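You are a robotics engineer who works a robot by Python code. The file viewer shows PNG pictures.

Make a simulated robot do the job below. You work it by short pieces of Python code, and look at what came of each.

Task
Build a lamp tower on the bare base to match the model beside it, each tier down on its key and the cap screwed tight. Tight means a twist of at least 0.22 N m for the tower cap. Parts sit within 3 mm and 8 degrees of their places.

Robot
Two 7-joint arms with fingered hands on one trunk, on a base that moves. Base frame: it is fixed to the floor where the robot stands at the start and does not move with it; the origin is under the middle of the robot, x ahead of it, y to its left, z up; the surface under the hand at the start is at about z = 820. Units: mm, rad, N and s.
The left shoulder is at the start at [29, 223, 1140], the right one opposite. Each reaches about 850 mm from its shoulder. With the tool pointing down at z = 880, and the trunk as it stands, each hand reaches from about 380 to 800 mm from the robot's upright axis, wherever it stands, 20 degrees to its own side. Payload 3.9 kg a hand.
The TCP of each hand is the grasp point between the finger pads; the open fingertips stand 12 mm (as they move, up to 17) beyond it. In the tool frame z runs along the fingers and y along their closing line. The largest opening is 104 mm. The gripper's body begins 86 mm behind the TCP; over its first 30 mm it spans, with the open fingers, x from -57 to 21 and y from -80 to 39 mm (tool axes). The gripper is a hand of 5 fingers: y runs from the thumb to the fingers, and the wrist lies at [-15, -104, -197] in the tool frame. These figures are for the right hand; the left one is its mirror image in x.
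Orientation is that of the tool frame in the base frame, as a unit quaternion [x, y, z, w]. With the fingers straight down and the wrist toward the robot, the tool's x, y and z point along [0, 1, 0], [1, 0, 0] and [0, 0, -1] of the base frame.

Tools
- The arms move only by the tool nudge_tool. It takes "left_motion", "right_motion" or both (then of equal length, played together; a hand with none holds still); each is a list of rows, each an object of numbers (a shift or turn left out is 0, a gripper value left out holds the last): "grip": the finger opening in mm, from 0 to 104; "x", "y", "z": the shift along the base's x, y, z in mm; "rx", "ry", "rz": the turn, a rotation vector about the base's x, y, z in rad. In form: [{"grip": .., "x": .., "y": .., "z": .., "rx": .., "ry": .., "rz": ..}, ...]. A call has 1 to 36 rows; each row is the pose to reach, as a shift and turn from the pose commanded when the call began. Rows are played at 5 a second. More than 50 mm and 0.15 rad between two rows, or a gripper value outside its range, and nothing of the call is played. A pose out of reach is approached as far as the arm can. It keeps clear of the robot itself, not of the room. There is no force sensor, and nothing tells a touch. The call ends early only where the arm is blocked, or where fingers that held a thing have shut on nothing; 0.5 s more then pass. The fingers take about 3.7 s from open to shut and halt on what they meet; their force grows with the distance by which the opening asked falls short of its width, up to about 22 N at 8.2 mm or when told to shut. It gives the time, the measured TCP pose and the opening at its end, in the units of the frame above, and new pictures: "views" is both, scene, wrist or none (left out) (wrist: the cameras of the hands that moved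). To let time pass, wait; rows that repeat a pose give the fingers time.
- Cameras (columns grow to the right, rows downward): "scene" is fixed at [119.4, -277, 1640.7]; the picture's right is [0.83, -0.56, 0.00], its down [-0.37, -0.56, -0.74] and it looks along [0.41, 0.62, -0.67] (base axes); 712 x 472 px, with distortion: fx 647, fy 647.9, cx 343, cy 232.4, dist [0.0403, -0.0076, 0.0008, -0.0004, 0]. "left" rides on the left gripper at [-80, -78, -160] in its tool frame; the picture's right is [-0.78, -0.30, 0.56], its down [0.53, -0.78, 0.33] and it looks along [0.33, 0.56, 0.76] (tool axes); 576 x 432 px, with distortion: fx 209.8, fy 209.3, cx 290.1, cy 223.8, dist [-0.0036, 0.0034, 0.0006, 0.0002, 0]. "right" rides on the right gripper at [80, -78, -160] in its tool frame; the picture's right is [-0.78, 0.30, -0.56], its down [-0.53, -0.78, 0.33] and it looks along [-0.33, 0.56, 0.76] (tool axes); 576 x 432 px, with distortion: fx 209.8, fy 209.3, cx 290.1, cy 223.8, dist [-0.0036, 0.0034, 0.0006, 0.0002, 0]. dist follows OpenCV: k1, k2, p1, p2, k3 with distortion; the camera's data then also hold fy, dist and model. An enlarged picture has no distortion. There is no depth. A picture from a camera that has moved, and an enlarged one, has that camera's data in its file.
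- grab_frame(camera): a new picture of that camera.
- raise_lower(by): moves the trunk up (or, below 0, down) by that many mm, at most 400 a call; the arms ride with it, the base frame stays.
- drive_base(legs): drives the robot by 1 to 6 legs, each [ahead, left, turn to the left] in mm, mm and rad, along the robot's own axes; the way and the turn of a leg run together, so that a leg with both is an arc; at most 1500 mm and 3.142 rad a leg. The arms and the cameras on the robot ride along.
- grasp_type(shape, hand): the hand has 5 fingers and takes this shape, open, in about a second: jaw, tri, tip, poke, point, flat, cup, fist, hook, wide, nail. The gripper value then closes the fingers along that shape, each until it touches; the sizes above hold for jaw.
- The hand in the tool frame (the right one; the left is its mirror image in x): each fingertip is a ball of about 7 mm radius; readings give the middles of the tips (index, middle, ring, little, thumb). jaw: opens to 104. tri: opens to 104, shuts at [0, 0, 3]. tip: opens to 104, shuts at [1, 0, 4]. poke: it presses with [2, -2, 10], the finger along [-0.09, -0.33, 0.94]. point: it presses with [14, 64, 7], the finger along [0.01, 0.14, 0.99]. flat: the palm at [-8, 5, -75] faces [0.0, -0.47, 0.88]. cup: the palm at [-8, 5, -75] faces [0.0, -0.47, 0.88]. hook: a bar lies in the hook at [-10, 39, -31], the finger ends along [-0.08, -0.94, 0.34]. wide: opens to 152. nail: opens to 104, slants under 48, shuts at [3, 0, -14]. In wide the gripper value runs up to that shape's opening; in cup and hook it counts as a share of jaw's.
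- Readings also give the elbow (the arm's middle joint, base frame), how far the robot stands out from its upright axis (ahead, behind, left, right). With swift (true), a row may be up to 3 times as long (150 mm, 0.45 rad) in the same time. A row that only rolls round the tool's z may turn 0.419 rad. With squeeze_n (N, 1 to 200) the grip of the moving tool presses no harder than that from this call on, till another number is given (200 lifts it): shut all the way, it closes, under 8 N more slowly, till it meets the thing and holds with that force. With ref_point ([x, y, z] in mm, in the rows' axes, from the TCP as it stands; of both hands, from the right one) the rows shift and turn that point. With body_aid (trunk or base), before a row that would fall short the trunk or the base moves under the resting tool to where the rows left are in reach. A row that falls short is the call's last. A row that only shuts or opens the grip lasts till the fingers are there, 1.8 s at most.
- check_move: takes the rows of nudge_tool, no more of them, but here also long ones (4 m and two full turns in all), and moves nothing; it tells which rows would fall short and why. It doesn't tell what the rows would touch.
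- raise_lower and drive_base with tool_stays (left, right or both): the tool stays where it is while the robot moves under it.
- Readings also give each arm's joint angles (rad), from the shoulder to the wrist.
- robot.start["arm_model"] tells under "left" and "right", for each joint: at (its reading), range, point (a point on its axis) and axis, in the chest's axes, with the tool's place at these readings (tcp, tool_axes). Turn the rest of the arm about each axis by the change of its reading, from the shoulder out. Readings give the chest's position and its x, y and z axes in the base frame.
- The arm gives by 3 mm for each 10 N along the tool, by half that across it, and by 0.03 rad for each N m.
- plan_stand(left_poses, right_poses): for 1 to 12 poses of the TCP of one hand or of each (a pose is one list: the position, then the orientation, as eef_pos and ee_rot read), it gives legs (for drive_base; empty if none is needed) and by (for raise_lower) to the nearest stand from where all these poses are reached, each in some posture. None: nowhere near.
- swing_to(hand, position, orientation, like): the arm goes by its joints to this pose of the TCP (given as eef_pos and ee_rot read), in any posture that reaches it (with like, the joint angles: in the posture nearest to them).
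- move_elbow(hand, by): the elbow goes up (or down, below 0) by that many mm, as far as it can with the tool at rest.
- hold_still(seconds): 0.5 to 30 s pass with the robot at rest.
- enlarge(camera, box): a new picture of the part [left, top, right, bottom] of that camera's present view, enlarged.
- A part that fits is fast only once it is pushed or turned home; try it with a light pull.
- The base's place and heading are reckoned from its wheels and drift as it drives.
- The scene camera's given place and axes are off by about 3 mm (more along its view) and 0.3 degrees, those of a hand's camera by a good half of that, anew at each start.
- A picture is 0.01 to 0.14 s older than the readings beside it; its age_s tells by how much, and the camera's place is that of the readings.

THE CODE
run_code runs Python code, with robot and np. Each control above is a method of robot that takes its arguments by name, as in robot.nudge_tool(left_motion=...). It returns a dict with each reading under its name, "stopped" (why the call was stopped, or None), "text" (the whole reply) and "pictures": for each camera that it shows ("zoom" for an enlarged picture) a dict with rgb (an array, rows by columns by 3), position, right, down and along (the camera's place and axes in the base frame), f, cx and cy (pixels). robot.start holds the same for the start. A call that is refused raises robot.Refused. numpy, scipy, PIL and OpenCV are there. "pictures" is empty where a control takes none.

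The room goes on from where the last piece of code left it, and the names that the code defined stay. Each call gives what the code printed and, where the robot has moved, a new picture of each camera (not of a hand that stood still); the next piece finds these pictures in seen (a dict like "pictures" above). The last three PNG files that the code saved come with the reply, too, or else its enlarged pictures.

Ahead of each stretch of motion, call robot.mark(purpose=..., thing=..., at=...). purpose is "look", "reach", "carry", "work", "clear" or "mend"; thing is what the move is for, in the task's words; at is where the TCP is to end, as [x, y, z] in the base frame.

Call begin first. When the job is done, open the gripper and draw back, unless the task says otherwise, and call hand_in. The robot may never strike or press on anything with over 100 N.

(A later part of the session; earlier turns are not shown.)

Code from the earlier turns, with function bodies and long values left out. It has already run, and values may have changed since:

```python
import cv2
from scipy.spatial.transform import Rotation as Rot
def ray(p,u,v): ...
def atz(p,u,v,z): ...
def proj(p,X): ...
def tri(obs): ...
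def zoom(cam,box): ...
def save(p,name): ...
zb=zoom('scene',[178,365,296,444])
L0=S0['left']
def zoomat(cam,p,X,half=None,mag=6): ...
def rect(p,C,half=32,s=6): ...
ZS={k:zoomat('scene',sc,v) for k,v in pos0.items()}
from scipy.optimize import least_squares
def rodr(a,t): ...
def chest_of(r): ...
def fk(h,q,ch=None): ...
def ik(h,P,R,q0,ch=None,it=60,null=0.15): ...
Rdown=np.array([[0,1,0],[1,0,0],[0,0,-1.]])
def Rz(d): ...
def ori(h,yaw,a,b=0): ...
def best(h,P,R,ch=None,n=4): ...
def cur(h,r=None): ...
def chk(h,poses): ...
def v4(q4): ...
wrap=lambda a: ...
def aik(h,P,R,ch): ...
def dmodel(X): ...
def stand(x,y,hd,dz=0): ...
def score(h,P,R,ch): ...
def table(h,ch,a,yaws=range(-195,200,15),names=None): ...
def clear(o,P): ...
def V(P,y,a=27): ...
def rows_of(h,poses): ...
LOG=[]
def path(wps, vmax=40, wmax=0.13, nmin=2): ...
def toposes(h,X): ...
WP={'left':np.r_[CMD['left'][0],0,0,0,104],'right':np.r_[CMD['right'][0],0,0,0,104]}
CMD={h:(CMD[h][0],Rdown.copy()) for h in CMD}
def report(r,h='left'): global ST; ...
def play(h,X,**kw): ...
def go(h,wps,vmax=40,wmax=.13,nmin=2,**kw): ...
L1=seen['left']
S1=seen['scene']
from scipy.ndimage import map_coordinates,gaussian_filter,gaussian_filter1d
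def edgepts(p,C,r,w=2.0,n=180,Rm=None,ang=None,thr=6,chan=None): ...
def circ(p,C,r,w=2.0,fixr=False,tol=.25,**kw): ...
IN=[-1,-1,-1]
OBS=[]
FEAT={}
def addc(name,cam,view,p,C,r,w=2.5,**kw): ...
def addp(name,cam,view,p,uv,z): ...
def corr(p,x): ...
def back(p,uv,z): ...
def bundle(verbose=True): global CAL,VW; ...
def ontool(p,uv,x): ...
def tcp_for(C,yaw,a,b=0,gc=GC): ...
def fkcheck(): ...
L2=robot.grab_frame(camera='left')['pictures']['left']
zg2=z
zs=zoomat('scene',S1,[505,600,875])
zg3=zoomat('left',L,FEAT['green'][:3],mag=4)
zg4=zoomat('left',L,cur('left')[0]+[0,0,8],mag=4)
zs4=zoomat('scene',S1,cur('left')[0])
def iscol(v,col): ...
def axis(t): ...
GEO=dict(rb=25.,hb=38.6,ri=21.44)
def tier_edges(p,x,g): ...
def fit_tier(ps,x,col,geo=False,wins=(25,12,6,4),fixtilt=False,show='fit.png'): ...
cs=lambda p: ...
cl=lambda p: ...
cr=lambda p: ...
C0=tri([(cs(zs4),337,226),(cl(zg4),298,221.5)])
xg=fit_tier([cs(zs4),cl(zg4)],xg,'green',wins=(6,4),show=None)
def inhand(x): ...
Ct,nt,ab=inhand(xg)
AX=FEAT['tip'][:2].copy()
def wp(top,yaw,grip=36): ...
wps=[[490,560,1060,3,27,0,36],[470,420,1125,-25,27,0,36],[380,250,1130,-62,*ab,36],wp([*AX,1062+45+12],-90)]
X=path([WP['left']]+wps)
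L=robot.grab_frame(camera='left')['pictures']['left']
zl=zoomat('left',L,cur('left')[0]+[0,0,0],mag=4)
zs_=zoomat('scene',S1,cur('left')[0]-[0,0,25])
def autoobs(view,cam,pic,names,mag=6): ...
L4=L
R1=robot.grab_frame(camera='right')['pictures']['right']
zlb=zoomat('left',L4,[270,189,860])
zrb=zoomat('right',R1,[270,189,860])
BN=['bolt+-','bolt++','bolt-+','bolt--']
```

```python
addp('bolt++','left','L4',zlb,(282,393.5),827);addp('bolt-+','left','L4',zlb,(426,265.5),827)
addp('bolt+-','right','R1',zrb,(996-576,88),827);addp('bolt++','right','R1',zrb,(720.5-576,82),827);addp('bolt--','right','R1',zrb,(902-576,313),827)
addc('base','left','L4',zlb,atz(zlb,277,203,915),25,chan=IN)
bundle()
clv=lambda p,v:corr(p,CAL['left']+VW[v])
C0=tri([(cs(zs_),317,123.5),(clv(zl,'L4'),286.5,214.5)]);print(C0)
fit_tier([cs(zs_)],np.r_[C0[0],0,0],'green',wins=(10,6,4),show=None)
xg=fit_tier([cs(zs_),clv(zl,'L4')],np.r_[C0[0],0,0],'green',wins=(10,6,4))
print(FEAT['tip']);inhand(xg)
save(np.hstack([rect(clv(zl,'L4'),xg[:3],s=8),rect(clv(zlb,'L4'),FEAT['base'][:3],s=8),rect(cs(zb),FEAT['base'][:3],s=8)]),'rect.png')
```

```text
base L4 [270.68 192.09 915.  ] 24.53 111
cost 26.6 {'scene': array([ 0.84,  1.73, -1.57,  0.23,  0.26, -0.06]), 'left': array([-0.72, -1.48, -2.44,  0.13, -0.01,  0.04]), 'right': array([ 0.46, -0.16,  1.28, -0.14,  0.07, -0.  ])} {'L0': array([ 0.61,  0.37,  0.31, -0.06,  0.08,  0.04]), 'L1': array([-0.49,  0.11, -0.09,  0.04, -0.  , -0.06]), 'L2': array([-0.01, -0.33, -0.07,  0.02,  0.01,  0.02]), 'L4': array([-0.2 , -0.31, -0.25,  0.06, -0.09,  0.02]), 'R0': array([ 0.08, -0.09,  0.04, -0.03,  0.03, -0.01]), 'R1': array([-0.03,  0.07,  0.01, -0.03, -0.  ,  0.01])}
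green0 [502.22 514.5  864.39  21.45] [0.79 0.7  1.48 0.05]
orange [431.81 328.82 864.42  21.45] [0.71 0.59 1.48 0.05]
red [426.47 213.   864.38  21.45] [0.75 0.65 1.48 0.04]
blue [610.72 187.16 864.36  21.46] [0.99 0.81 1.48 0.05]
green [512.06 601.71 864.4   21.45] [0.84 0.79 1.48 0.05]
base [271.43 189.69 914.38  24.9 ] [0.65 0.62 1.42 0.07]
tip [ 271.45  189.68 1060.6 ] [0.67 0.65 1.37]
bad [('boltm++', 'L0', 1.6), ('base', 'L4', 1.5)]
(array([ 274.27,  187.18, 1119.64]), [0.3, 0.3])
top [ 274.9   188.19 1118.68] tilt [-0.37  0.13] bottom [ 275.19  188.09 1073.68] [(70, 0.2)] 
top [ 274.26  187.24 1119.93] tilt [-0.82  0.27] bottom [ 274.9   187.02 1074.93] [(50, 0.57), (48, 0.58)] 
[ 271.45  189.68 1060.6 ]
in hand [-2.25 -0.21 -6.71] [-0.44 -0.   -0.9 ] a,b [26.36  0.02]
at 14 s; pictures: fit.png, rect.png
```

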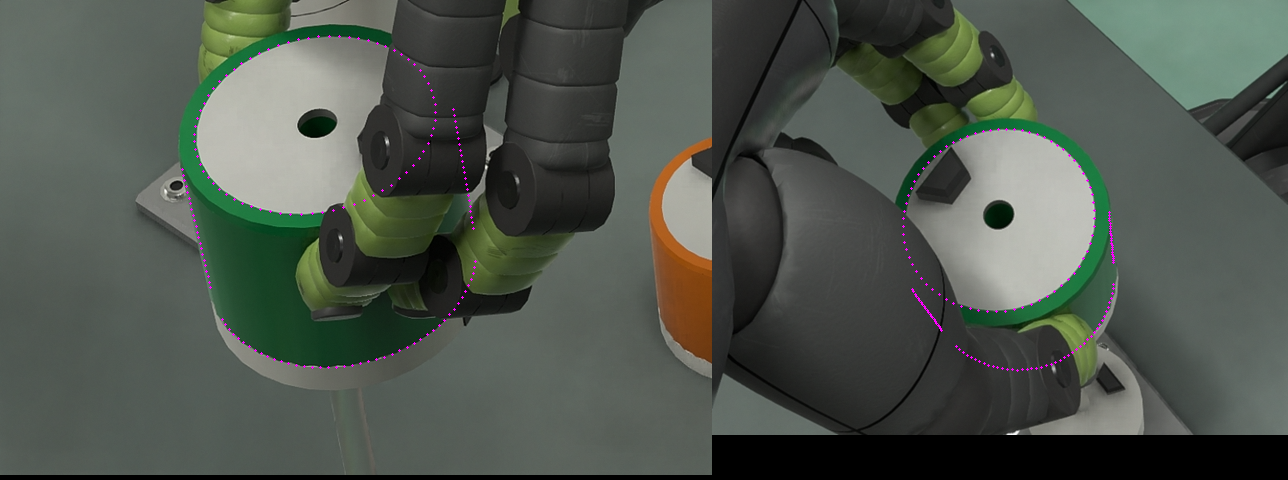

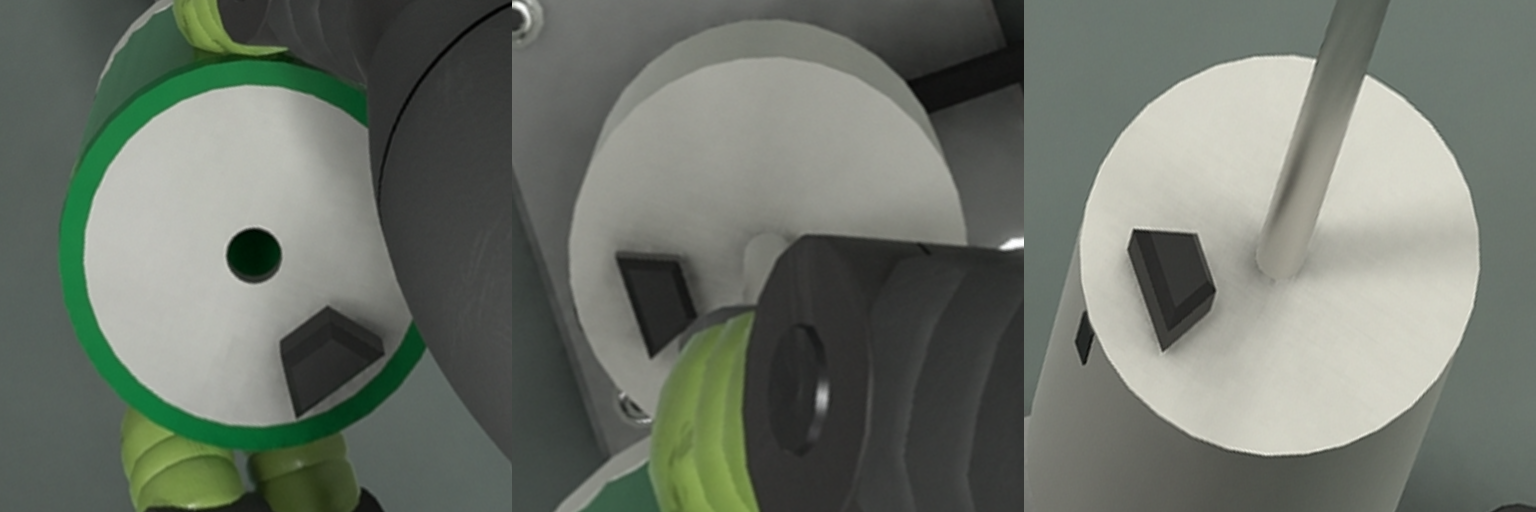

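```python
import inspect
def toolpose(p):
    Mt=Rdown.T@np.c_[L0['right'],L0['down'],L0['along']]
    Mt=cur('left',robot.start)[1].T@np.c_[L0['right'],L0['down'],L0['along']]
    R=np.c_[p['right'],p['down'],p['along']]@Mt.T
    return p['position']-R@np.array([-80,-78,-160]),R
for p,s in [(L0,robot.start),(L1,LOG[1]),(L2,LOG[2]),(zg3,LOG[3]),(zg4,LOG[4]),(L4,LOG[5]),(zl,LOG[5]),(zlb,LOG[5])]:
    P,R=toolpose(p);P2,R2=cur('left',s);f_=fk('left',s['left_joint angles'],chest_of(s))
    print(P,P-P2,np.degrees(Rot.from_matrix(R@R2.T).as_rotvec()),'fk',f_[0]-P)
print(CMD['left'][0])
d=FEAT['bolt+-']-FEAT['bolt--']+FEAT['bolt++']-FEAT['bolt-+'];print(np.degrees(np.arctan2(d[1],d[0])),[FEAT[b] for b in BN])
```

```text
[ 338.54  501.74 1225.62] [ 1.64 -1.26  0.22] [-0. -0. -0.] fk [-3.26 -2.02  0.61]
[500.76 512.77 905.46] [-0.24 -0.73  1.56] [ 0.26 -0.02  0.02] fk [-1.24 -1.11  1.25]
[510.87 601.85 890.51] [-0.23 -1.05  1.31] [ 0.2  -0.13  0.22] fk [-1.08 -0.61  1.92]
[510.53 602.31 856.08] [ 0.53 -1.19 -1.32] [0.18 0.02 0.03] fk [ 0.83 -3.4   3.17]
[512.22 601.98 975.84] [ 1.72 -1.52  0.84] [ 0.16 -0.04  0.05] fk [-1.75 -1.64  3.57]
[ 273.63  185.94 1110.89] [ 0.23 -1.06 -2.01] [-0.06 -0.23  0.14] fk [-0.53 -1.1   3.69]
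[ 273.63  185.94 1110.89] [ 0.23 -1.06 -2.01] [-0.06 -0.23  0.14] fk [-0.53 -1.1   3.69]
[ 273.63  185.94 1110.89] [ 0.23 -1.06 -2.01] [-0.06 -0.23  0.14] fk [-0.53 -1.1   3.69]
[ 272.67  188.   1110.87]
18.587129832331435 [array([310.48, 170.3 , 827.33]), array([290.89, 228.68, 827.31]), array([232.15, 209.07, 827.32]), array([251.98, 150.48, 827.33])]
at 14 s; pictures: none, as the robot has not moved
```

```python
def inhand(x):
    # relative to the commanded pose, so that standing offsets cancel
    P,R=CMD['left'];Ct=R.T@(x[:3]-P);nt=R.T@axis(x[3:5])
    ab=least_squares(lambda v:(ori('left',0,*v)@nt)[:2],[27,0]).x
    print('in hand',Ct,nt,'a,b',ab);return Ct,nt,ab
xg[3:5]=[-.6,.2]
Ct,nt,ab=inhand(xg);AX=FEAT['tip'][:2].copy();TIPZ=FEAT['tip'][2]
r=go('left',[wp([*AX,TIPZ+45+3],-90)],vmax=6)
def measure(col,x0,view=None,show='fit.png'):
    global L,zl,zs_
    L=robot.grab_frame(camera='left')['pictures']['left']
    zl=zoomat('left',L,np.array(x0[:3])-[0,0,8],mag=4);zs_=zoomat('scene',S1,np.array(x0[:3])-[0,0,22],mag=5)
    P,R=toolpose(L);print('tool-cmd',P-CMD['left'][0],np.degrees(Rot.from_matrix(R@CMD['left'][1].T).as_rotvec()))
    return fit_tier([cs(zs_),clv(zl,view) if view else cl(zl)],np.r_[x0[:3],0,0],col,wins=(16,8,5,4),show=show)
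xg=measure('green',[*AX,TIPZ+48],'L4');print(FEAT['tip'])
```

```text
in hand [-2.51  0.81 -8.84] [-0.44  0.   -0.9 ] a,b [26.39 -0.09]
2 rows
t 15.6 stopped None pos [ 271.3  190.  1099.6] err [ 1.53 -0.48  0.04] rot err deg [-0.38  0.1  -0.01] grip 40.8 
 q [0.81, 0.913, -0.557, 2.03, 2.053, -1.738, -0.337] elbow [173.4, 476.4, 1129.6] chest [-28.2, 1.5, 1263.0]
{"left joints allow a turn about the tool's z of": [2.443, -3.84]}
tool-cmd [ 1.44 -1.68 -0.47] [-0.26 -0.08  0.14]
top [ 271.93  189.84 1107.62] tilt [0.32 0.2 ] bottom [ 271.67  189.68 1062.62] [(63, 0.49), (60, 0.44)] 
[ 271.45  189.68 1060.6 ]
at 16 s; pictures: scene, left, fit.png
```

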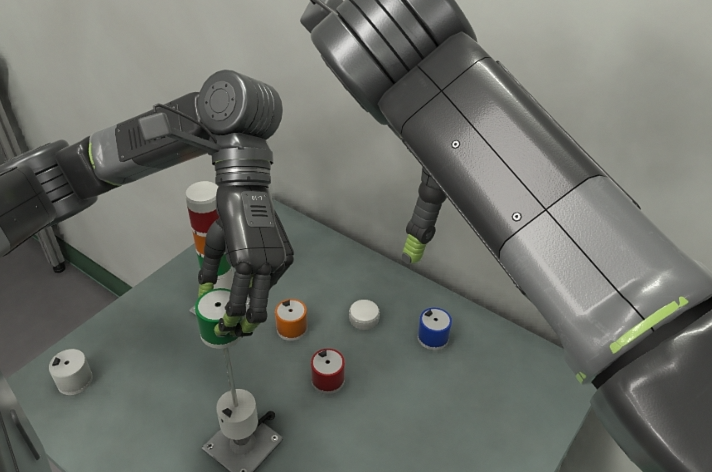

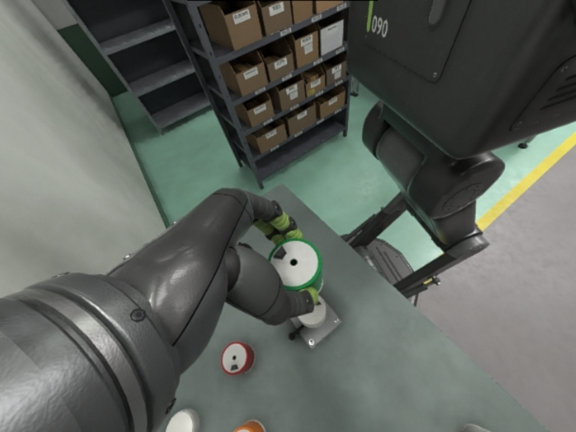

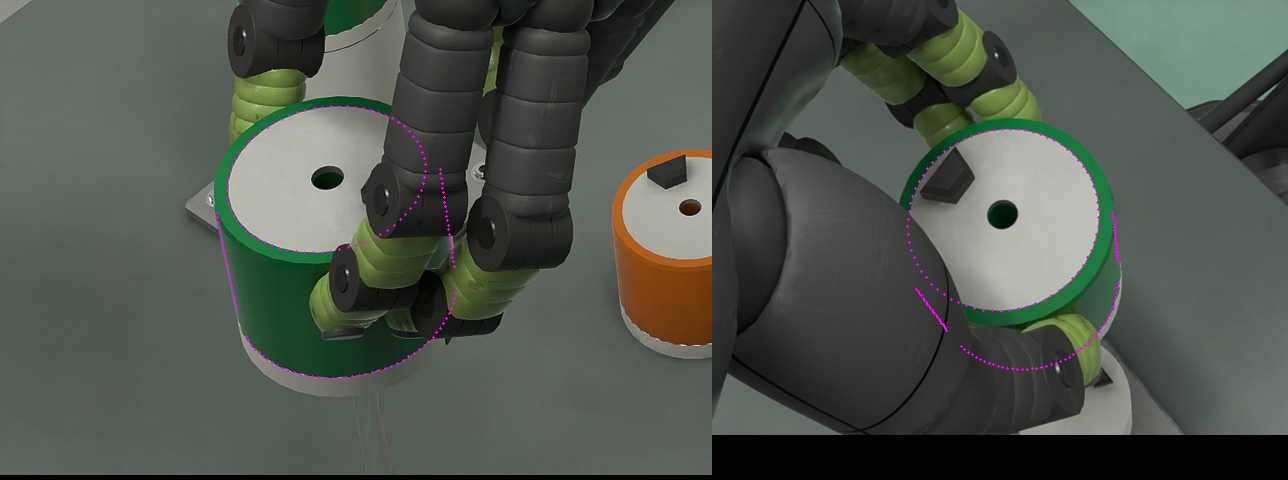

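```python
r=go('left',[wp([*AX,TIPZ+45-10],-90)],vmax=4)
xg=measure('green',[*AX,TIPZ+34],'L4');inhand(xg)
```

```text
4 rows
t 16.6 stopped None pos [ 270.8  189.5 1088.1] err [ 1.03 -0.98  1.54] rot err deg [-0.38  0.1  -0.01] grip 40.8 
 q [0.78, 0.916, -0.562, 2.032, 2.03, -1.724, -0.361] elbow [170.2, 475.5, 1125.3] chest [-28.2, 1.5, 1263.1]
{"left joints allow a turn about the tool's z of": [2.618, -3.84]}
tool-cmd [ 1.07 -1.79  1.02] [-0.4   0.09  0.13]
top [ 271.56  189.71 1096.01] tilt [0.46 0.22] bottom [ 271.19  189.54 1051.01] [(69, 0.3), (66, 0.27)] 
in hand [-2.6   0.78 -9.26] [-0.44 -0.   -0.9 ] a,b [25.93  0.12]
at 17 s; pictures: scene, left, fit.png
```

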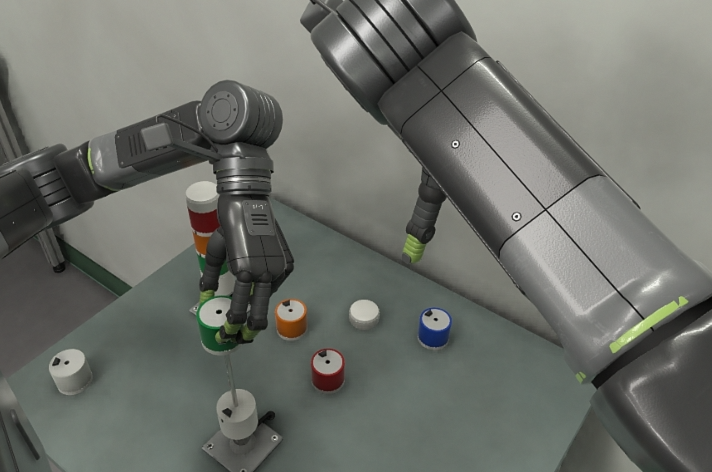

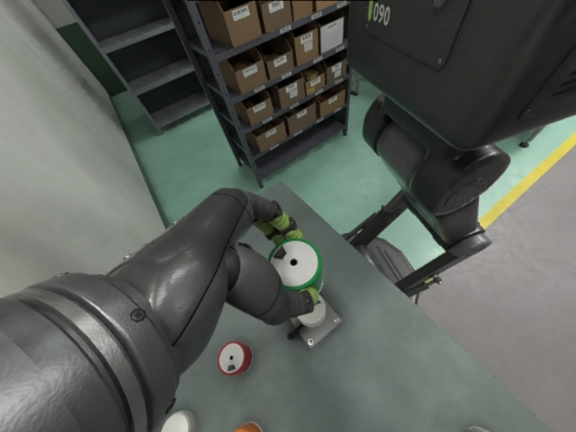

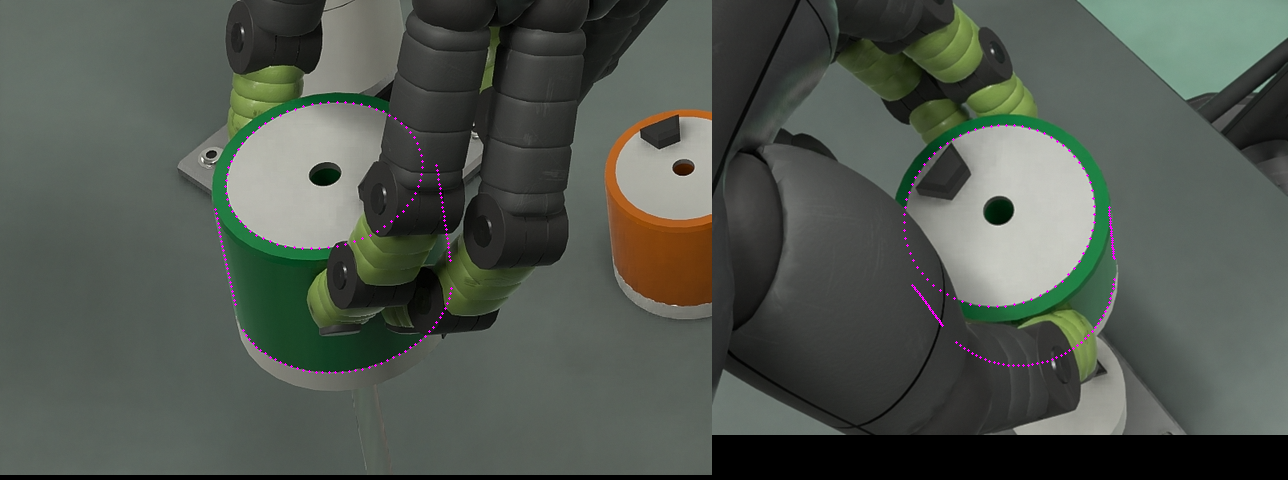

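```python
def rebase(off):
    CMD['left']=(CMD['left'][0]+np.array(off),CMD['left'][1]);WP['left'][:3]=CMD['left'][0]
rebase([1.1,-1.8,0.4]);Ct,nt,ab=inhand(xg);ab=np.array([26.1,0.]);BZ=FEAT['base'][2]
def onrod(zy,vmax=12,wmax=.11,grip=36):
    # zy: (height of the tier's top, yaw) waypoints, the first is the present one
    X=path([[*AX,z,y,*ab,grip] for z,y in zy],vmax,wmax);return np.array([wp(x[:3],x[3],grip) for x in X])
X=onrod([(1096,-90),(1052,-96),(BZ+45+9,-197.5)],vmax=10)
print(len(X),chk('left',toposes('left',X))['text'])
r=play('left',X)
L=robot.grab_frame(camera='left')['pictures']['left'];L5=L
P,R=toolpose(L);print('tool-cmd',P-CMD['left'][0],np.degrees(Rot.from_matrix(R@CMD['left'][1].T).as_rotvec()))
zl=zoomat('left',L,[*AX,BZ+45],mag=4);zs_=zoomat('scene',S1,[*AX,BZ+25],mag=5)
```

```text
in hand [-3.41 -1.02 -8.42] [-0.44 -0.   -0.9 ] a,b [25.93  0.12]
31 every row is in reach
left fingertips at the last pose, as now bent (base frame): [[248.0, 207.0, 960.0], [241.0, 193.0, 953.0], [259.0, 141.0, 1008.0], [255.0, 129.0, 1007.0], [300.0, 183.0, 958.0]]
t 23.3 stopped None pos [271.1 192.9 960.5] err [0.43 2.3  1.18] rot err deg [ 0.08  0.26 -0.23] grip 41.6 
 q [1.543, 0.429, -1.977, 1.95, 1.876, -1.798, -1.775] elbow [315.6, 341.3, 1249.1] chest [-27.0, 1.6, 1263.4]
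{"left joints allow a turn about the tool's z of": [1.92, -2.094]}
tool-cmd [-1.98  0.3   0.22] [ 0.06  0.29 -0.1 ]
at 23 s; pictures: scene, left, 090_zoom.png, 091_zoom.png
```

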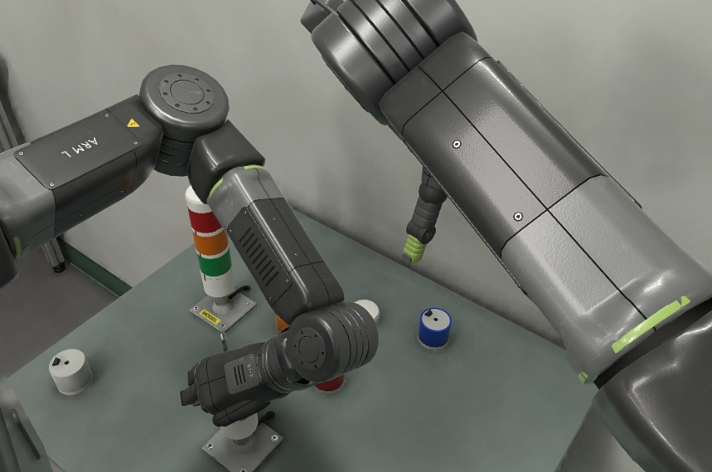

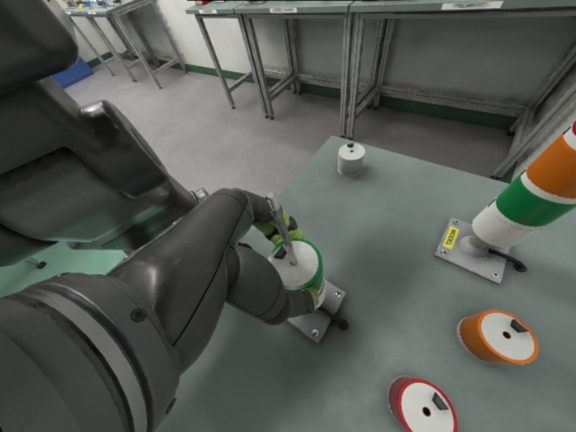

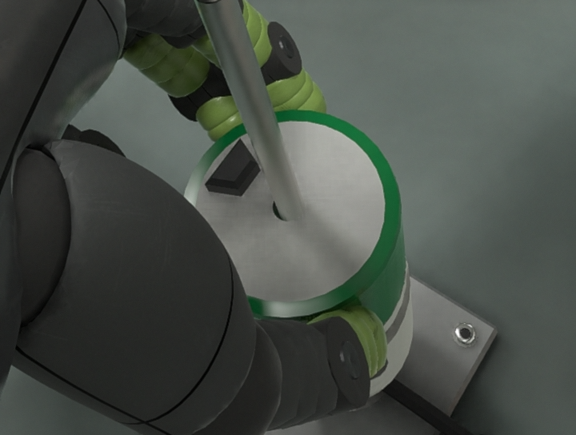

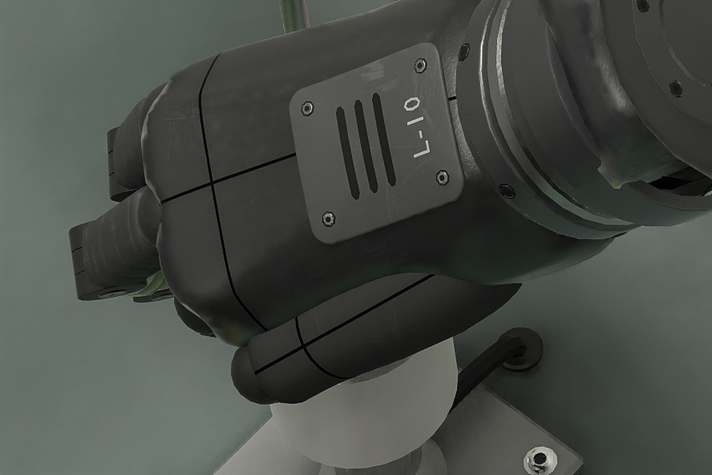

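```python
autoobs('L5','left',L5,['red','orange'],mag=4)
addp('bolt++','left','L5',zl,(465,331.5),827)
bundle()
o=circ(clv(zl,'L5'),[*AX,BZ+54],21.45,2.5,chan=IN);print(o[:3])
def rectk(p,C,ang,s=10,half=28):
    im=rect(p,C,half,s).copy();c=(im.shape[0]-1)/2
    for d,colr in ((0,(255,0,255)),(-20.5,(0,200,255)),(20.5,(0,200,255))):
        t=np.radians(ang+d)
        for r_ in np.arange(4,27,1.): cv2.circle(im,(int(round(c+s*r_*np.cos(t))),int(round(c-s*r_*np.sin(t)))),1,colr,-1)
    return im
save(rectk(clv(zl,'L5'),o[0],198.7),'rect.png')
```

```text
red L5 [425.03 214.05 864.38] 21.14 130
orange L5 [430.1  328.26 864.42] 21.13 176
cost 30.9 {'scene': array([ 0.64,  1.38, -0.91,  0.24,  0.24, -0.06]), 'left': array([-1.21, -1.37, -2.94,  0.08,  0.01,  0.02]), 'right': array([ 0.11, -0.44,  1.03, -0.13,  0.04, -0.01])} {'L0': array([ 0.72,  0.41,  0.61, -0.05,  0.04,  0.06]), 'L1': array([-0.56,  0.16, -0.01,  0.06, -0.02, -0.05]), 'L2': array([-0.07, -0.31, -0.02,  0.02, -0.  ,  0.02]), 'L4': array([ 0.02, -0.37, -0.23,  0.07, -0.05,  0.  ]), 'L5': array([-0.24, -0.04, -0.47, -0.07,  0.04, -0.02]), 'R0': array([ 0.08, -0.1 ,  0.01, -0.03,  0.02, -0.02]), 'R1': array([-0.06,  0.05,  0.03, -0.03, -0.  ,  0.01])}
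green0 [501.76 515.05 864.81  21.44] [0.52 0.49 1.39 0.04]
orange [431.43 329.4  864.85  21.43] [0.4  0.36 1.38 0.04]
red [426.16 213.66 864.81  21.44] [0.43 0.4  1.38 0.04]
blue [610.26 187.91 864.77  21.44] [0.64 0.55 1.39 0.04]
green [511.56 602.23 864.83  21.44] [0.59 0.6  1.38 0.04]
base [271.25 190.31 914.78  24.89] [0.42 0.43 1.35 0.07]
tip [ 271.28  190.3  1060.87] [0.45 0.47 1.33]
bad [('boltm++', 'L0', 1.5)]
(array([270.8 , 189.72, 968.38]), 21.35, 126)
at 23 s; pictures: rect.png
```

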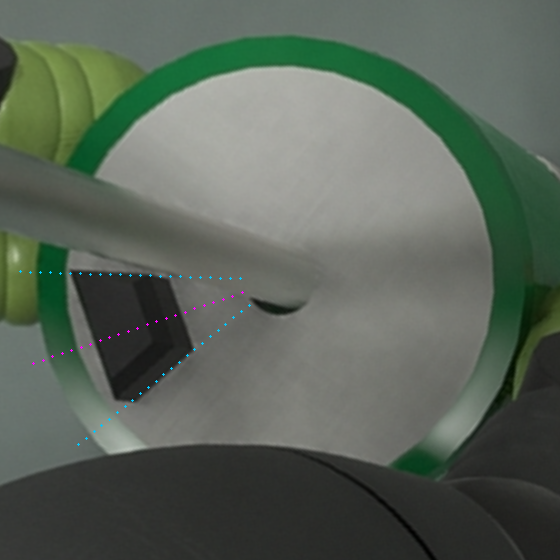

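```python
robot.mark(purpose='work',thing='green tier',at=[271,190,949])
r=go('left',[wp([*AX,BZ+45-2],-197.5)],vmax=4)
L=robot.grab_frame(camera='left')['pictures']['left']
P,R=toolpose(L);print('tool-cmd',P-CMD['left'][0],np.degrees(Rot.from_matrix(R@CMD['left'][1].T).as_rotvec()))
zl=zoomat('left',L,[AX[0]+5,AX[1]+8,BZ+35],mag=5)
o=circ(clv(zl,'L5'),[*AX,BZ+45],21.45,2.5,chan=IN);print(o[:3])
zr_=zoomat('right',R1,[270,189,900],mag=5)
```

```text
3 rows
t 24.5 stopped None pos [269.8 192.2 951.9] err [-0.87  1.6   3.58] rot err deg [ 0.24  0.09 -0.35] grip 41.6 
 q [1.522, 0.422, -1.986, 1.934, 1.855, -1.791, -1.78] elbow [313.1, 341.8, 1239.3] chest [-28.0, 1.3, 1263.7]
{"left joints allow a turn about the tool's z of": [1.92, -2.094]}
tool-cmd [-1.3   0.8   1.59] [ 0.16  0.24 -0.18]
(array([271.62, 190.52, 959.38]), 21.28, 139)
at 24 s; pictures: scene, left, 097_zoom.png, 098_zoom.png
```

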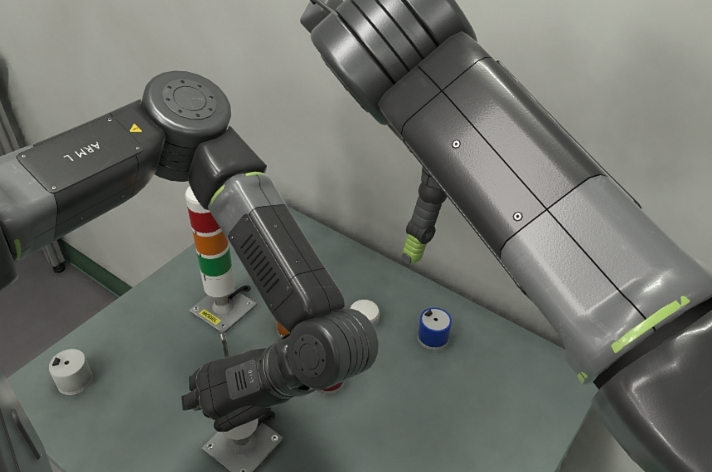

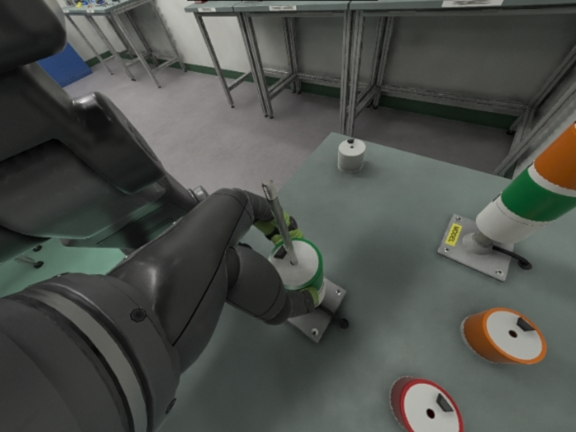

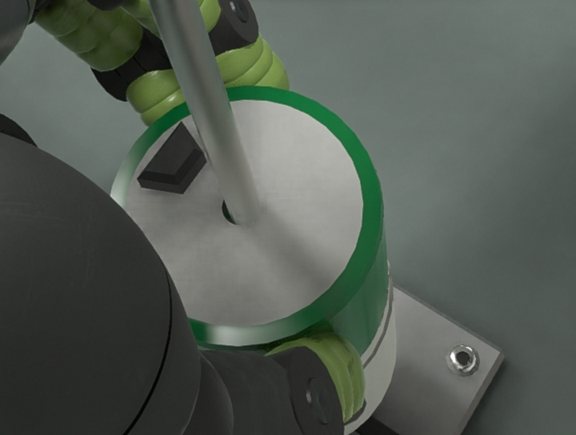

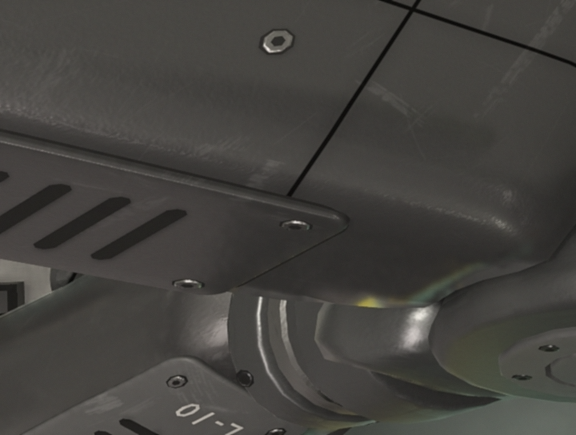

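```python
z6=zoomat('left',L,[AX[0]+18,AX[1]+16,BZ],mag=6);q=clv(z6,'L5')
a=rect(q,[*FEAT['base'][:3]],32,10).copy()
for t in np.radians(np.arange(0,360,4)): cv2.circle(a,(int(round(319.5+250*np.cos(t))),int(round(319.5-250*np.sin(t)))),1,(255,0,255),-1)
zold=[o for o in OBS if o[1]=='bolt++' and o[3]=='L5'][0][4]
b=rect(clv(zold,'L5'),[*FEAT['base'][:3]],32,10).copy()
save(np.hstack([b,a]),'rect.png')
zm5=zoomat('left',L,[358,430,925],mag=5);zs_=zoomat('scene',S1,[*AX,BZ+10],mag=6)
save(zm5,'a.png');save(zs_,'b.png')
```

```text
at 24 s; pictures: rect.png, a.png, b.png
```

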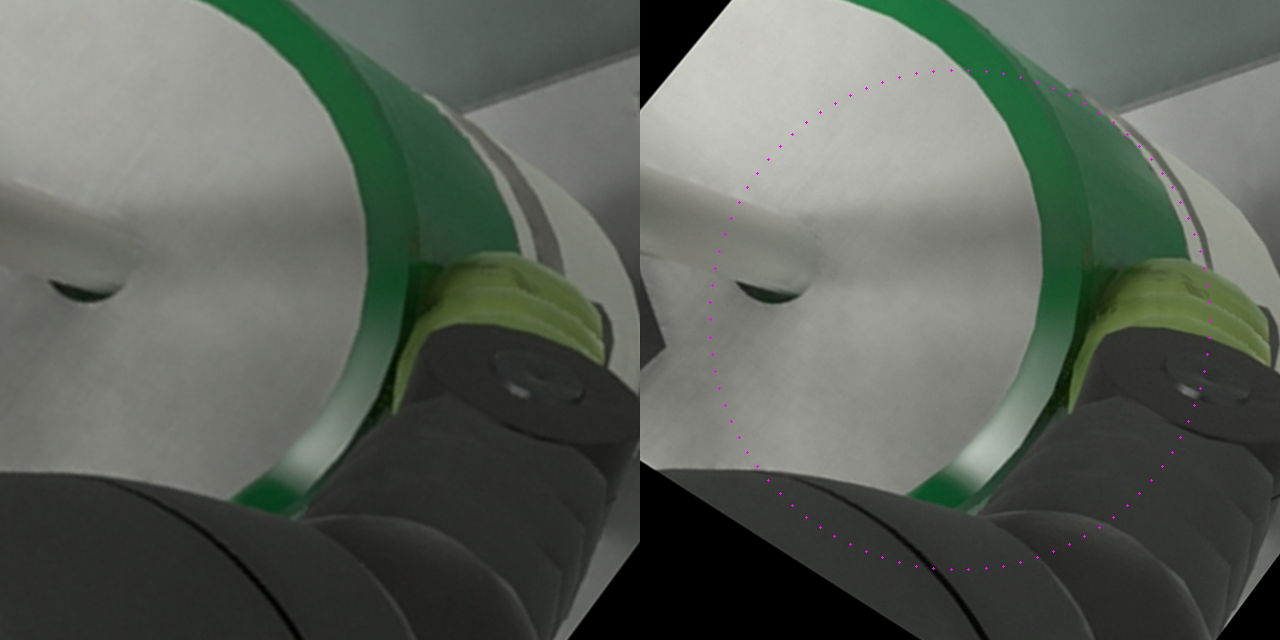

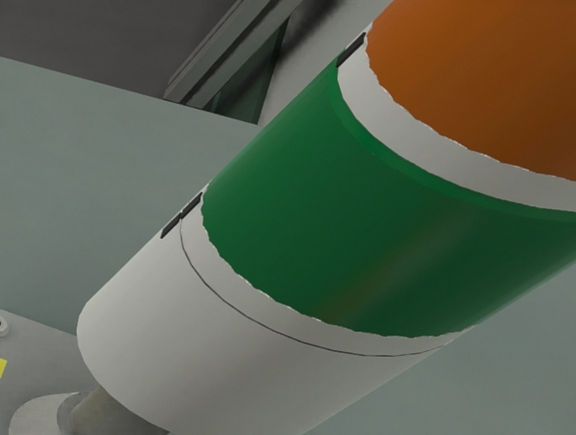

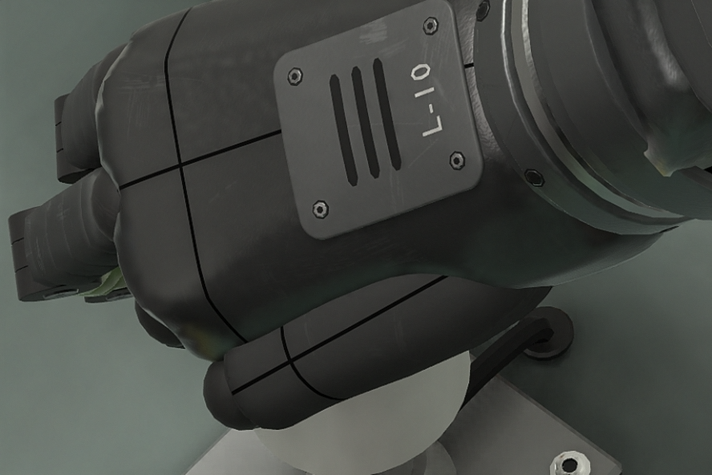

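```python
AX=FEAT['tip'][:2].copy();TIPZ=FEAT['tip'][2];BZ=FEAT['base'][2]
rebase([-1.2,.6,.3])
robot.mark(purpose='clear',thing='green tier',at=[262,138,985])
w0=WP['left'].copy();w0[6]=70
wo=wp(FEAT['orange'][:3]+[0,0,36],-200,68)
X=path([w0,[259,150,975,-197.5,*ab,70],[285,125,988,-197.5,*ab,70],[345,135,988,-198,*ab,70],[400,230,965,-199,*ab,70],wo+[-3,-10,22,0,0,0,0],wo],vmax=32)
print(len(X),chk('left',toposes('left',X))['text'])
r=play('left',[w0])
robot.mark(purpose='reach',thing='orange tier',at=[431,328,856])
r=play('left',X)
L=robot.grab_frame(camera='left')['pictures']['left'];L6=L
P,R=toolpose(L);print('tool-cmd',P-CMD['left'][0],np.degrees(Rot.from_matrix(R@CMD['left'][1].T).as_rotvec()))
zl=zoomat('left',L,FEAT['orange'][:3],mag=4);zs_=zoomat('scene',S1,[*AX,BZ+25],mag=6)
print(circ(cl(zl),FEAT['orange'][:3],21.45,2.5,chan=IN)[:3],FEAT['orange'])
```

```text
15 every row is in reach
left fingertips at the last pose, as now bent (base frame): [[410.0, 348.0, 893.0], [402.0, 334.0, 885.0], [418.0, 281.0, 940.0], [414.0, 268.0, 939.0], [461.0, 322.0, 890.0]]
t 26.1 stopped None pos [270.2 190.9 950.2] err [ 0.73 -0.3   1.58] rot err deg [0.16 0.25 0.11] grip 69.6 
 q [1.517, 0.422, -1.983, 1.93, 1.854, -1.787, -1.778] elbow [315.7, 343.4, 1238.1] chest [-27.7, 0.8, 1263.6]
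{"left joints allow a turn about the tool's z of": [1.92, -2.094]}
t 29.5 stopped None pos [431.5 329.5 892.4] err [ 0.81 -0.85  0.61] rot err deg [-0.15  0.3   0.08] grip 67.3 
 q [1.531, 0.487, -2.192, 1.316, 1.658, -1.714, -2.527] elbow [309.1, 359.0, 1242.2] chest [-27.7, 0.8, 1263.5]
{"left joints allow a turn about the tool's z of": [0.873, -5.061]}
tool-cmd [ 0.85 -0.37  0.41] [-0.25  0.39  0.12]
(array([433.56, 330.67, 864.85]), 21.37, 168) [431.43 329.4  864.85  21.43]
at 29 s; pictures: scene, left, 107_zoom.png, 108_zoom.png
```

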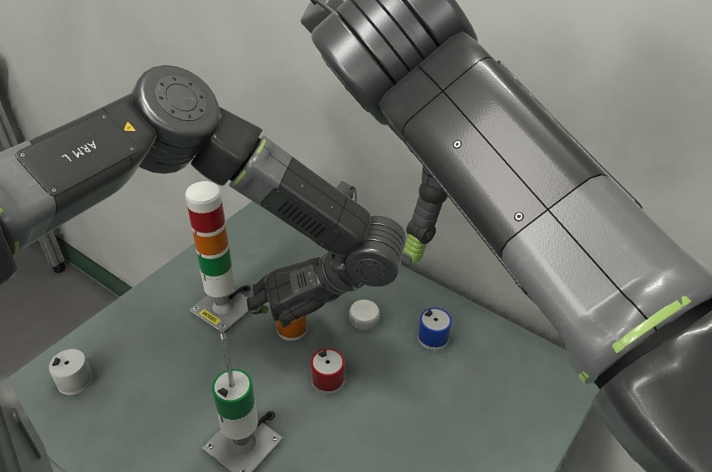

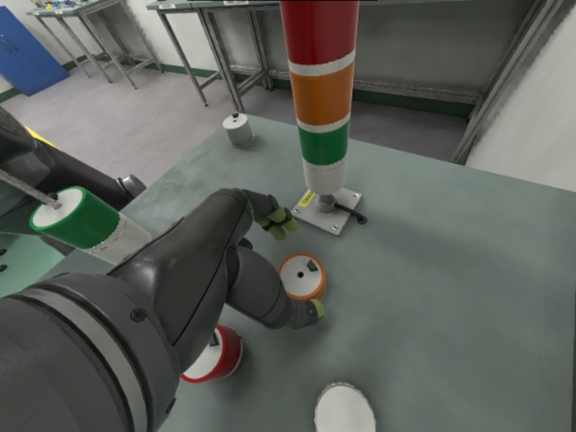

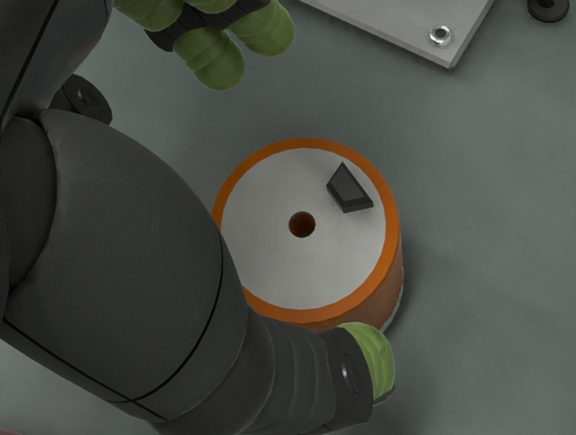

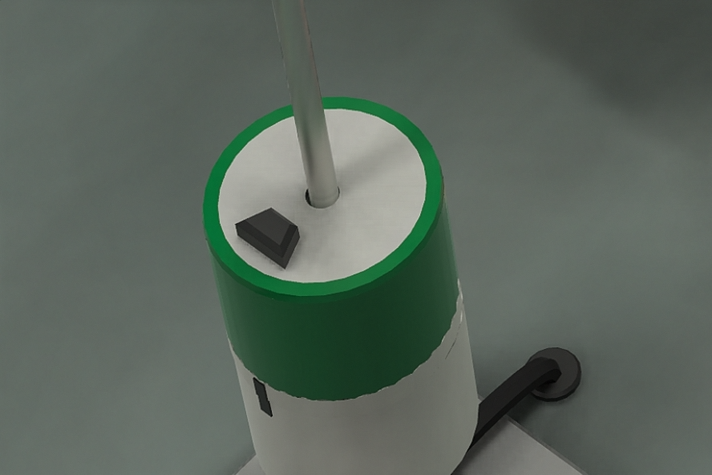

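```python
xgr=fit_tier([cs(zs_)],[*AX,BZ+45,0,0],'green',wins=(10,6,4),show=None)
for z in (957,958,959,960):print(z,circ(cs(zs_),[*AX,z],21.45,2.5,chan=IN)[:3])
kim=[rectk(cs(zs_),circ(cs(zs_),[*AX,959],21.45,2.5,chan=IN)[0],198.7)]
w=WP['left']+[1.2,1.4,-37,0,0,0,-2]
X=list(path([WP['left'],w],vmax=14));w=w.copy();w[6]=36
r=play('left',X+[w]);print(r['left_fingertips'])
assert r['stopped'] is None and 39<r['left_grip_width']<48
robot.mark(purpose='carry',thing='orange tier',at=[271,190,995])
wt=wp([*AX,TIPZ+45+9],-86)
X=path([WP['left'],[430,322,900,-198,*ab,36],[410,275,1030,-165,*ab,36],[345,218,1120,-118,*ab,36],wt+[8,3,12,-3,0,0,0],wt])
c=chk('left',toposes('left',X))['text'];print(len(X),c);assert c.startswith('every')
r=play('left',X)
xo=measure('orange',[*AX,TIPZ+55],'L4')
```

```text
top [271.09 190.93 958.3 ] tilt [ 0.06 -0.08] bottom [271.04 190.99 913.3 ] [(95, 0.05)] 
957 (array([271.39, 191.81, 957.  ]), 21.48, 175)
958 (array([271.17, 191.12, 958.  ]), 21.45, 175)
959 (array([270.95, 190.43, 959.  ]), 21.42, 175)
960 (array([270.72, 189.74, 960.  ]), 21.38, 175)
t 31.7 stopped None pos [431.4 329.6 855.5] err [-0.49 -2.15  0.71] rot err deg [-0.17  0.32  0.01] grip 41.7 
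 q [1.457, 0.442, -2.218, 1.222, 1.648, -1.651, -2.55] elbow [309.5, 348.9, 1214.1] chest [-27.8, 0.8, 1263.5]
{"left joints allow a turn about the tool's z of": [0.873, -5.236]}
[[-8.2, 26.9, 3.3], [8.7, 29.5, 4.2], [25.0, -6.6, -60.9], [36.0, -8.0, -67.0], [-0.5, -30.9, 3.2]]
20 every row is in reach
left fingertips at the last pose, as now bent (base frame): [[264.0, 162.0, 1107.0], [278.0, 161.0, 1100.0], [320.0, 200.0, 1151.0], [332.0, 201.0, 1151.0], [268.0, 219.0, 1104.0]]
t 36.2 stopped None pos [ 270.5  189.9 1106.7] err [-0.21  0.66  0.89] rot err deg [-0.1   0.05  0.14] grip 41.8 
 q [2.033, 1.136, -2.068, 2.056, 2.468, -1.18, -0.698] elbow [153.1, 511.3, 1323.7] chest [-28.2, 2.0, 1262.0]
{"left joints allow a turn about the tool's z of": [2.618, -3.84]}
tool-cmd [ 0.65 -2.23  1.02] [-0.13 -0.2   0.25]
top [ 271.54  187.77 1117.62] tilt [ 1.26 -0.2 ] bottom [ 270.55  187.93 1072.63] [(75, 0.51), (56, 0.27)]
at 36 s; pictures: scene, left, fit.png
```

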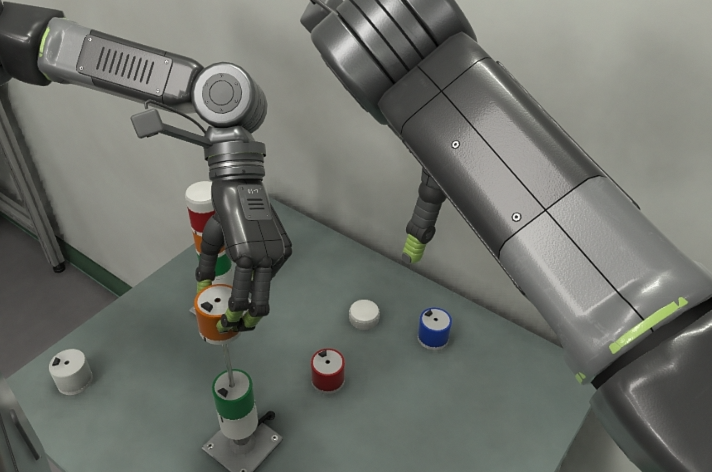

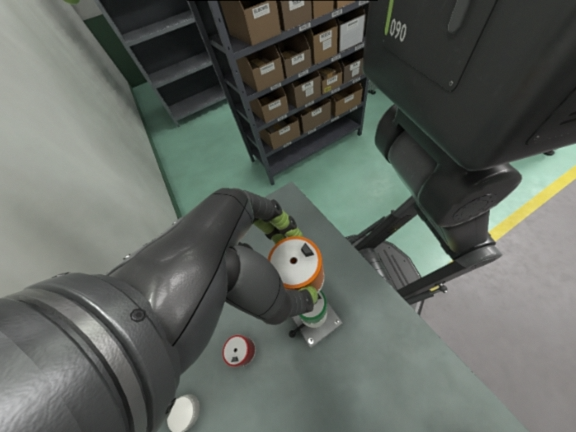

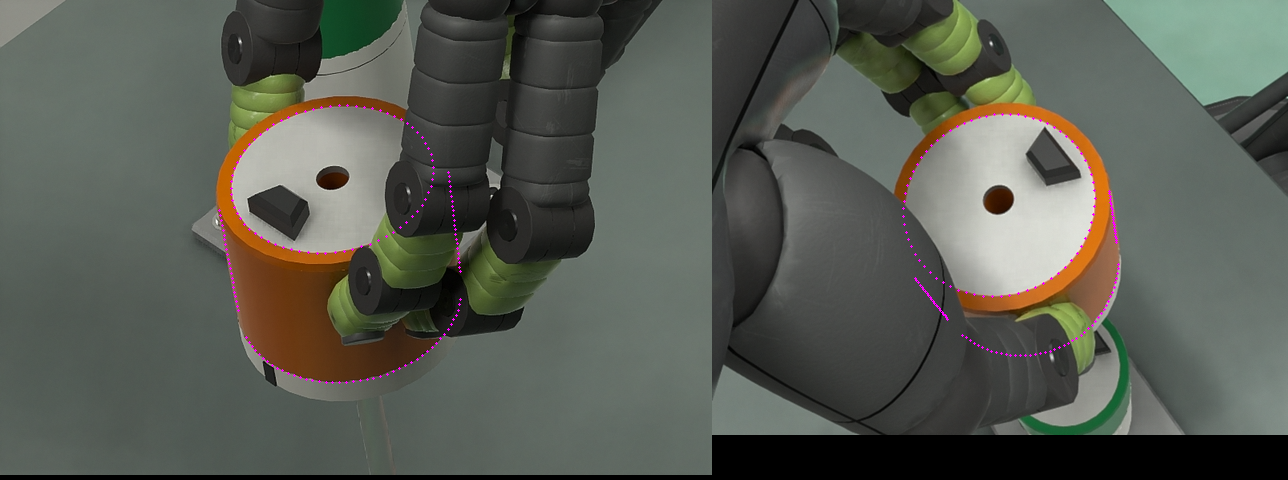

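```python
def bolts(view,L,names=('bolt++','bolt-+')):
    z=zoomat('left',L,[270,195,845]);ims=[]
    for b in names:
        im=rect(cl(z),FEAT[b],10,10);g=im.astype(np.float32).mean(2)
        yy,xx=np.mgrid[-30:31,-30:31];rr=np.hypot(xx,yy);k=((rr>19)&(rr<27))/((rr>19)&(rr<27)).sum()-(rr<15)/(rr<15).sum()
        s=cv2.filter2D(np.minimum(g,150),-1,k.astype(np.float32));s[:40]=s[-40:]=-99;s[:,:40]=s[:,-40:]=-99
        v,u=np.unravel_index(s.argmax(),s.shape);P=FEAT[b]+[(u-99.5)/10,-(v-99.5)/10,0]
        print(b,P-FEAT[b],round(float(s.max())))
        if s.max()>25: addp(b,'left',view,z,proj(cl(z),P)[0],827)
        im=im.copy();cv2.circle(im,(int(u),int(v)),2,(255,0,255),-1);ims.append(im)
    return np.vstack(ims)
def refine(view,col,x,names):
    bi=bolts(view,L);autoobs(view,'left',L,names);bundle(False);print(VW[view],'tip',FEAT['tip'])
    fit_tier([cs(zs_)],x,col,wins=(6,4),show=None)
    x=fit_tier([cs(zs_),clv(zl,view)],x,col,wins=(6,4),show=None)
    save(np.hstack([kim[-1],rectk(cs(zs_),x[:3],198.7),np.pad(bi,((0,160),(0,0),(0,0)))]),'rect.png');return x
xo=refine('L7','orange',xo,['red'])
```

```text
bolt++ [-0.05 -0.45  0.  ] 76
bolt-+ [ 0.05 -0.75  0.  ] 81
red L7 [424.1  213.63 864.81] 21.26 180
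[ 0.02  0.08 -0.16 -0.04 -0.01 -0.04] tip [ 271.28  190.21 1060.93]
top [ 272.25  189.99 1115.08] tilt [1.19 0.09] bottom [ 271.31  189.91 1070.09] [(79, 0.19)] 
top [ 271.67  188.41 1116.91] tilt [1.15 0.  ] bottom [ 270.77  188.4  1071.92] [(75, 0.52), (58, 0.45)]
at 36 s; pictures: rect.png
```

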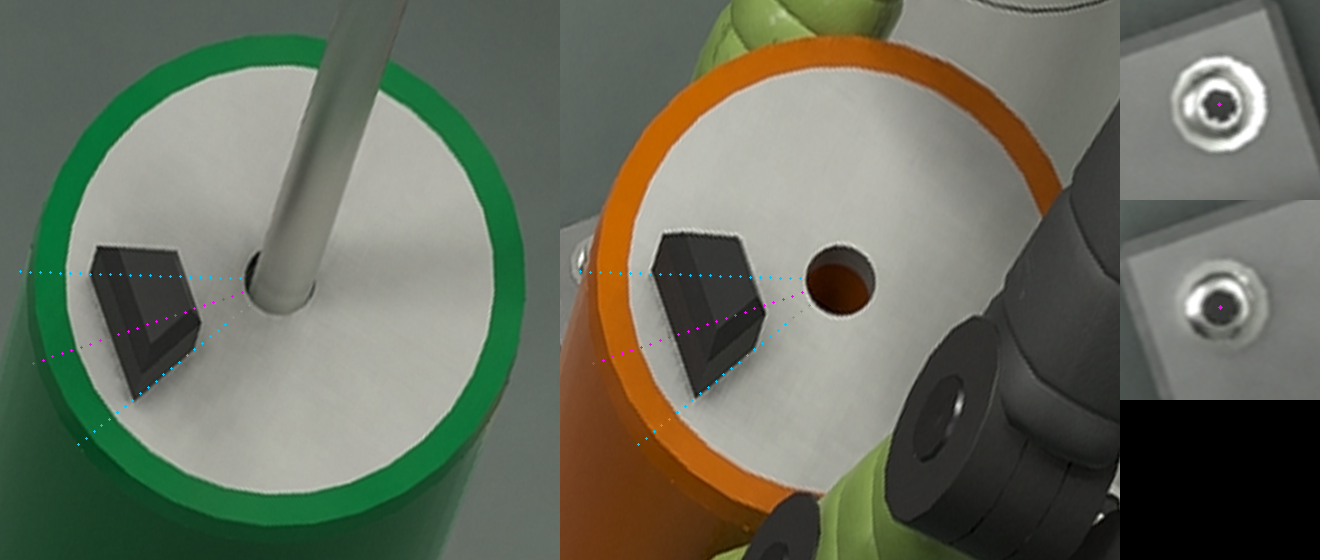

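```python
AX=FEAT['tip'][:2].copy();Ct,nt,ab=inhand(xo);Y=-85.5
X=[wp([*AX,TIPZ+45+5],Y),wp([*AX,TIPZ+45+1.5],Y)]+[wp([*AX,TIPZ+45-d],Y) for d in (1,3.5,6.5,9)]
r=play('left',X)
x2=measure('orange',[*AX,TIPZ+36],'L7');c2,_,ab2=inhand(x2)
assert np.linalg.norm(c2-Ct)<2 and np.abs(ab2-ab).max()<2
r=play('left',onrod([(TIPZ+36,Y),(958.5+44+7,Y)],vmax=13))
robot.mark(purpose='work',thing='orange tier',at=[271,190,991])
r=go('left',[wp([*AX,958.5+44-2],Y)],vmax=3.5)
x2=measure('orange',[*AX,1002.5],'L7');inhand(x2);save(zs_,'a.png')
```

```text
in hand [ -4.08   0.89 -10.37] [-0.42  0.   -0.91] a,b [24.95 -0.08]
t 37.7 stopped None pos [ 270.5  191.2 1086.2] err [-0.04  0.16  0.46] rot err deg [-0.19  0.14  0.14] grip 40.7 
 q [2.026, 1.147, -2.122, 2.072, 2.438, -1.124, -0.737] elbow [151.4, 514.2, 1317.0] chest [-27.0, 2.1, 1261.4]
{"left joints allow a turn about the tool's z of": [2.618, -3.665]}
tool-cmd [ 0.58 -1.52 -0.44] [-0.29 -0.06  0.2 ]
top [ 270.93  191.01 1095.58] tilt [-0.2   0.02] bottom [ 271.09  191.   1050.58] [(77, 0.49), (51, 0.68)] 
in hand [-3.79  0.07 -9.09] [-0.43  0.   -0.91] a,b [25.15 -0.04]
t 39.5 stopped None pos [ 270.8  191.5 1000.2] err [0.26 0.46 1.82] rot err deg [-0.19  0.14  0.14] grip 41.8 
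 q [1.733, 1.126, -2.082, 2.023, 2.3, -0.991, -0.841] elbow [164.0, 513.3, 1277.3] chest [-29.4, 0.8, 1263.4]
{"left joints allow a turn about the tool's z of": [2.618, -3.665]}
3 rows
t 40.4 stopped None pos [271.4 190.4 993.6] err [ 0.86 -0.64  4.22] rot err deg [-0.37 -0.01 -0.18] grip 42.1 
 q [1.716, 1.119, -2.08, 2.014, 2.297, -0.983, -0.852] elbow [170.8, 512.3, 1277.9] chest [-28.8, 1.3, 1264.5]
{"left joints allow a turn about the tool's z of": [2.618, -3.665]}
tool-cmd [ 2.1  -3.23  3.9 ] [-0.48 -0.13  0.12]
top [ 272.14  189.58 1004.97] tilt [ 0.51 -1.05] bottom [271.74 190.4  959.98] [(17, 2.27), (62, 0.3)] 
in hand [ -5.24   1.6  -14.76] [-0.42  0.02 -0.91] a,b [24.53 -1.16]
at 40 s; pictures: scene, left, fit.png, a.png
```

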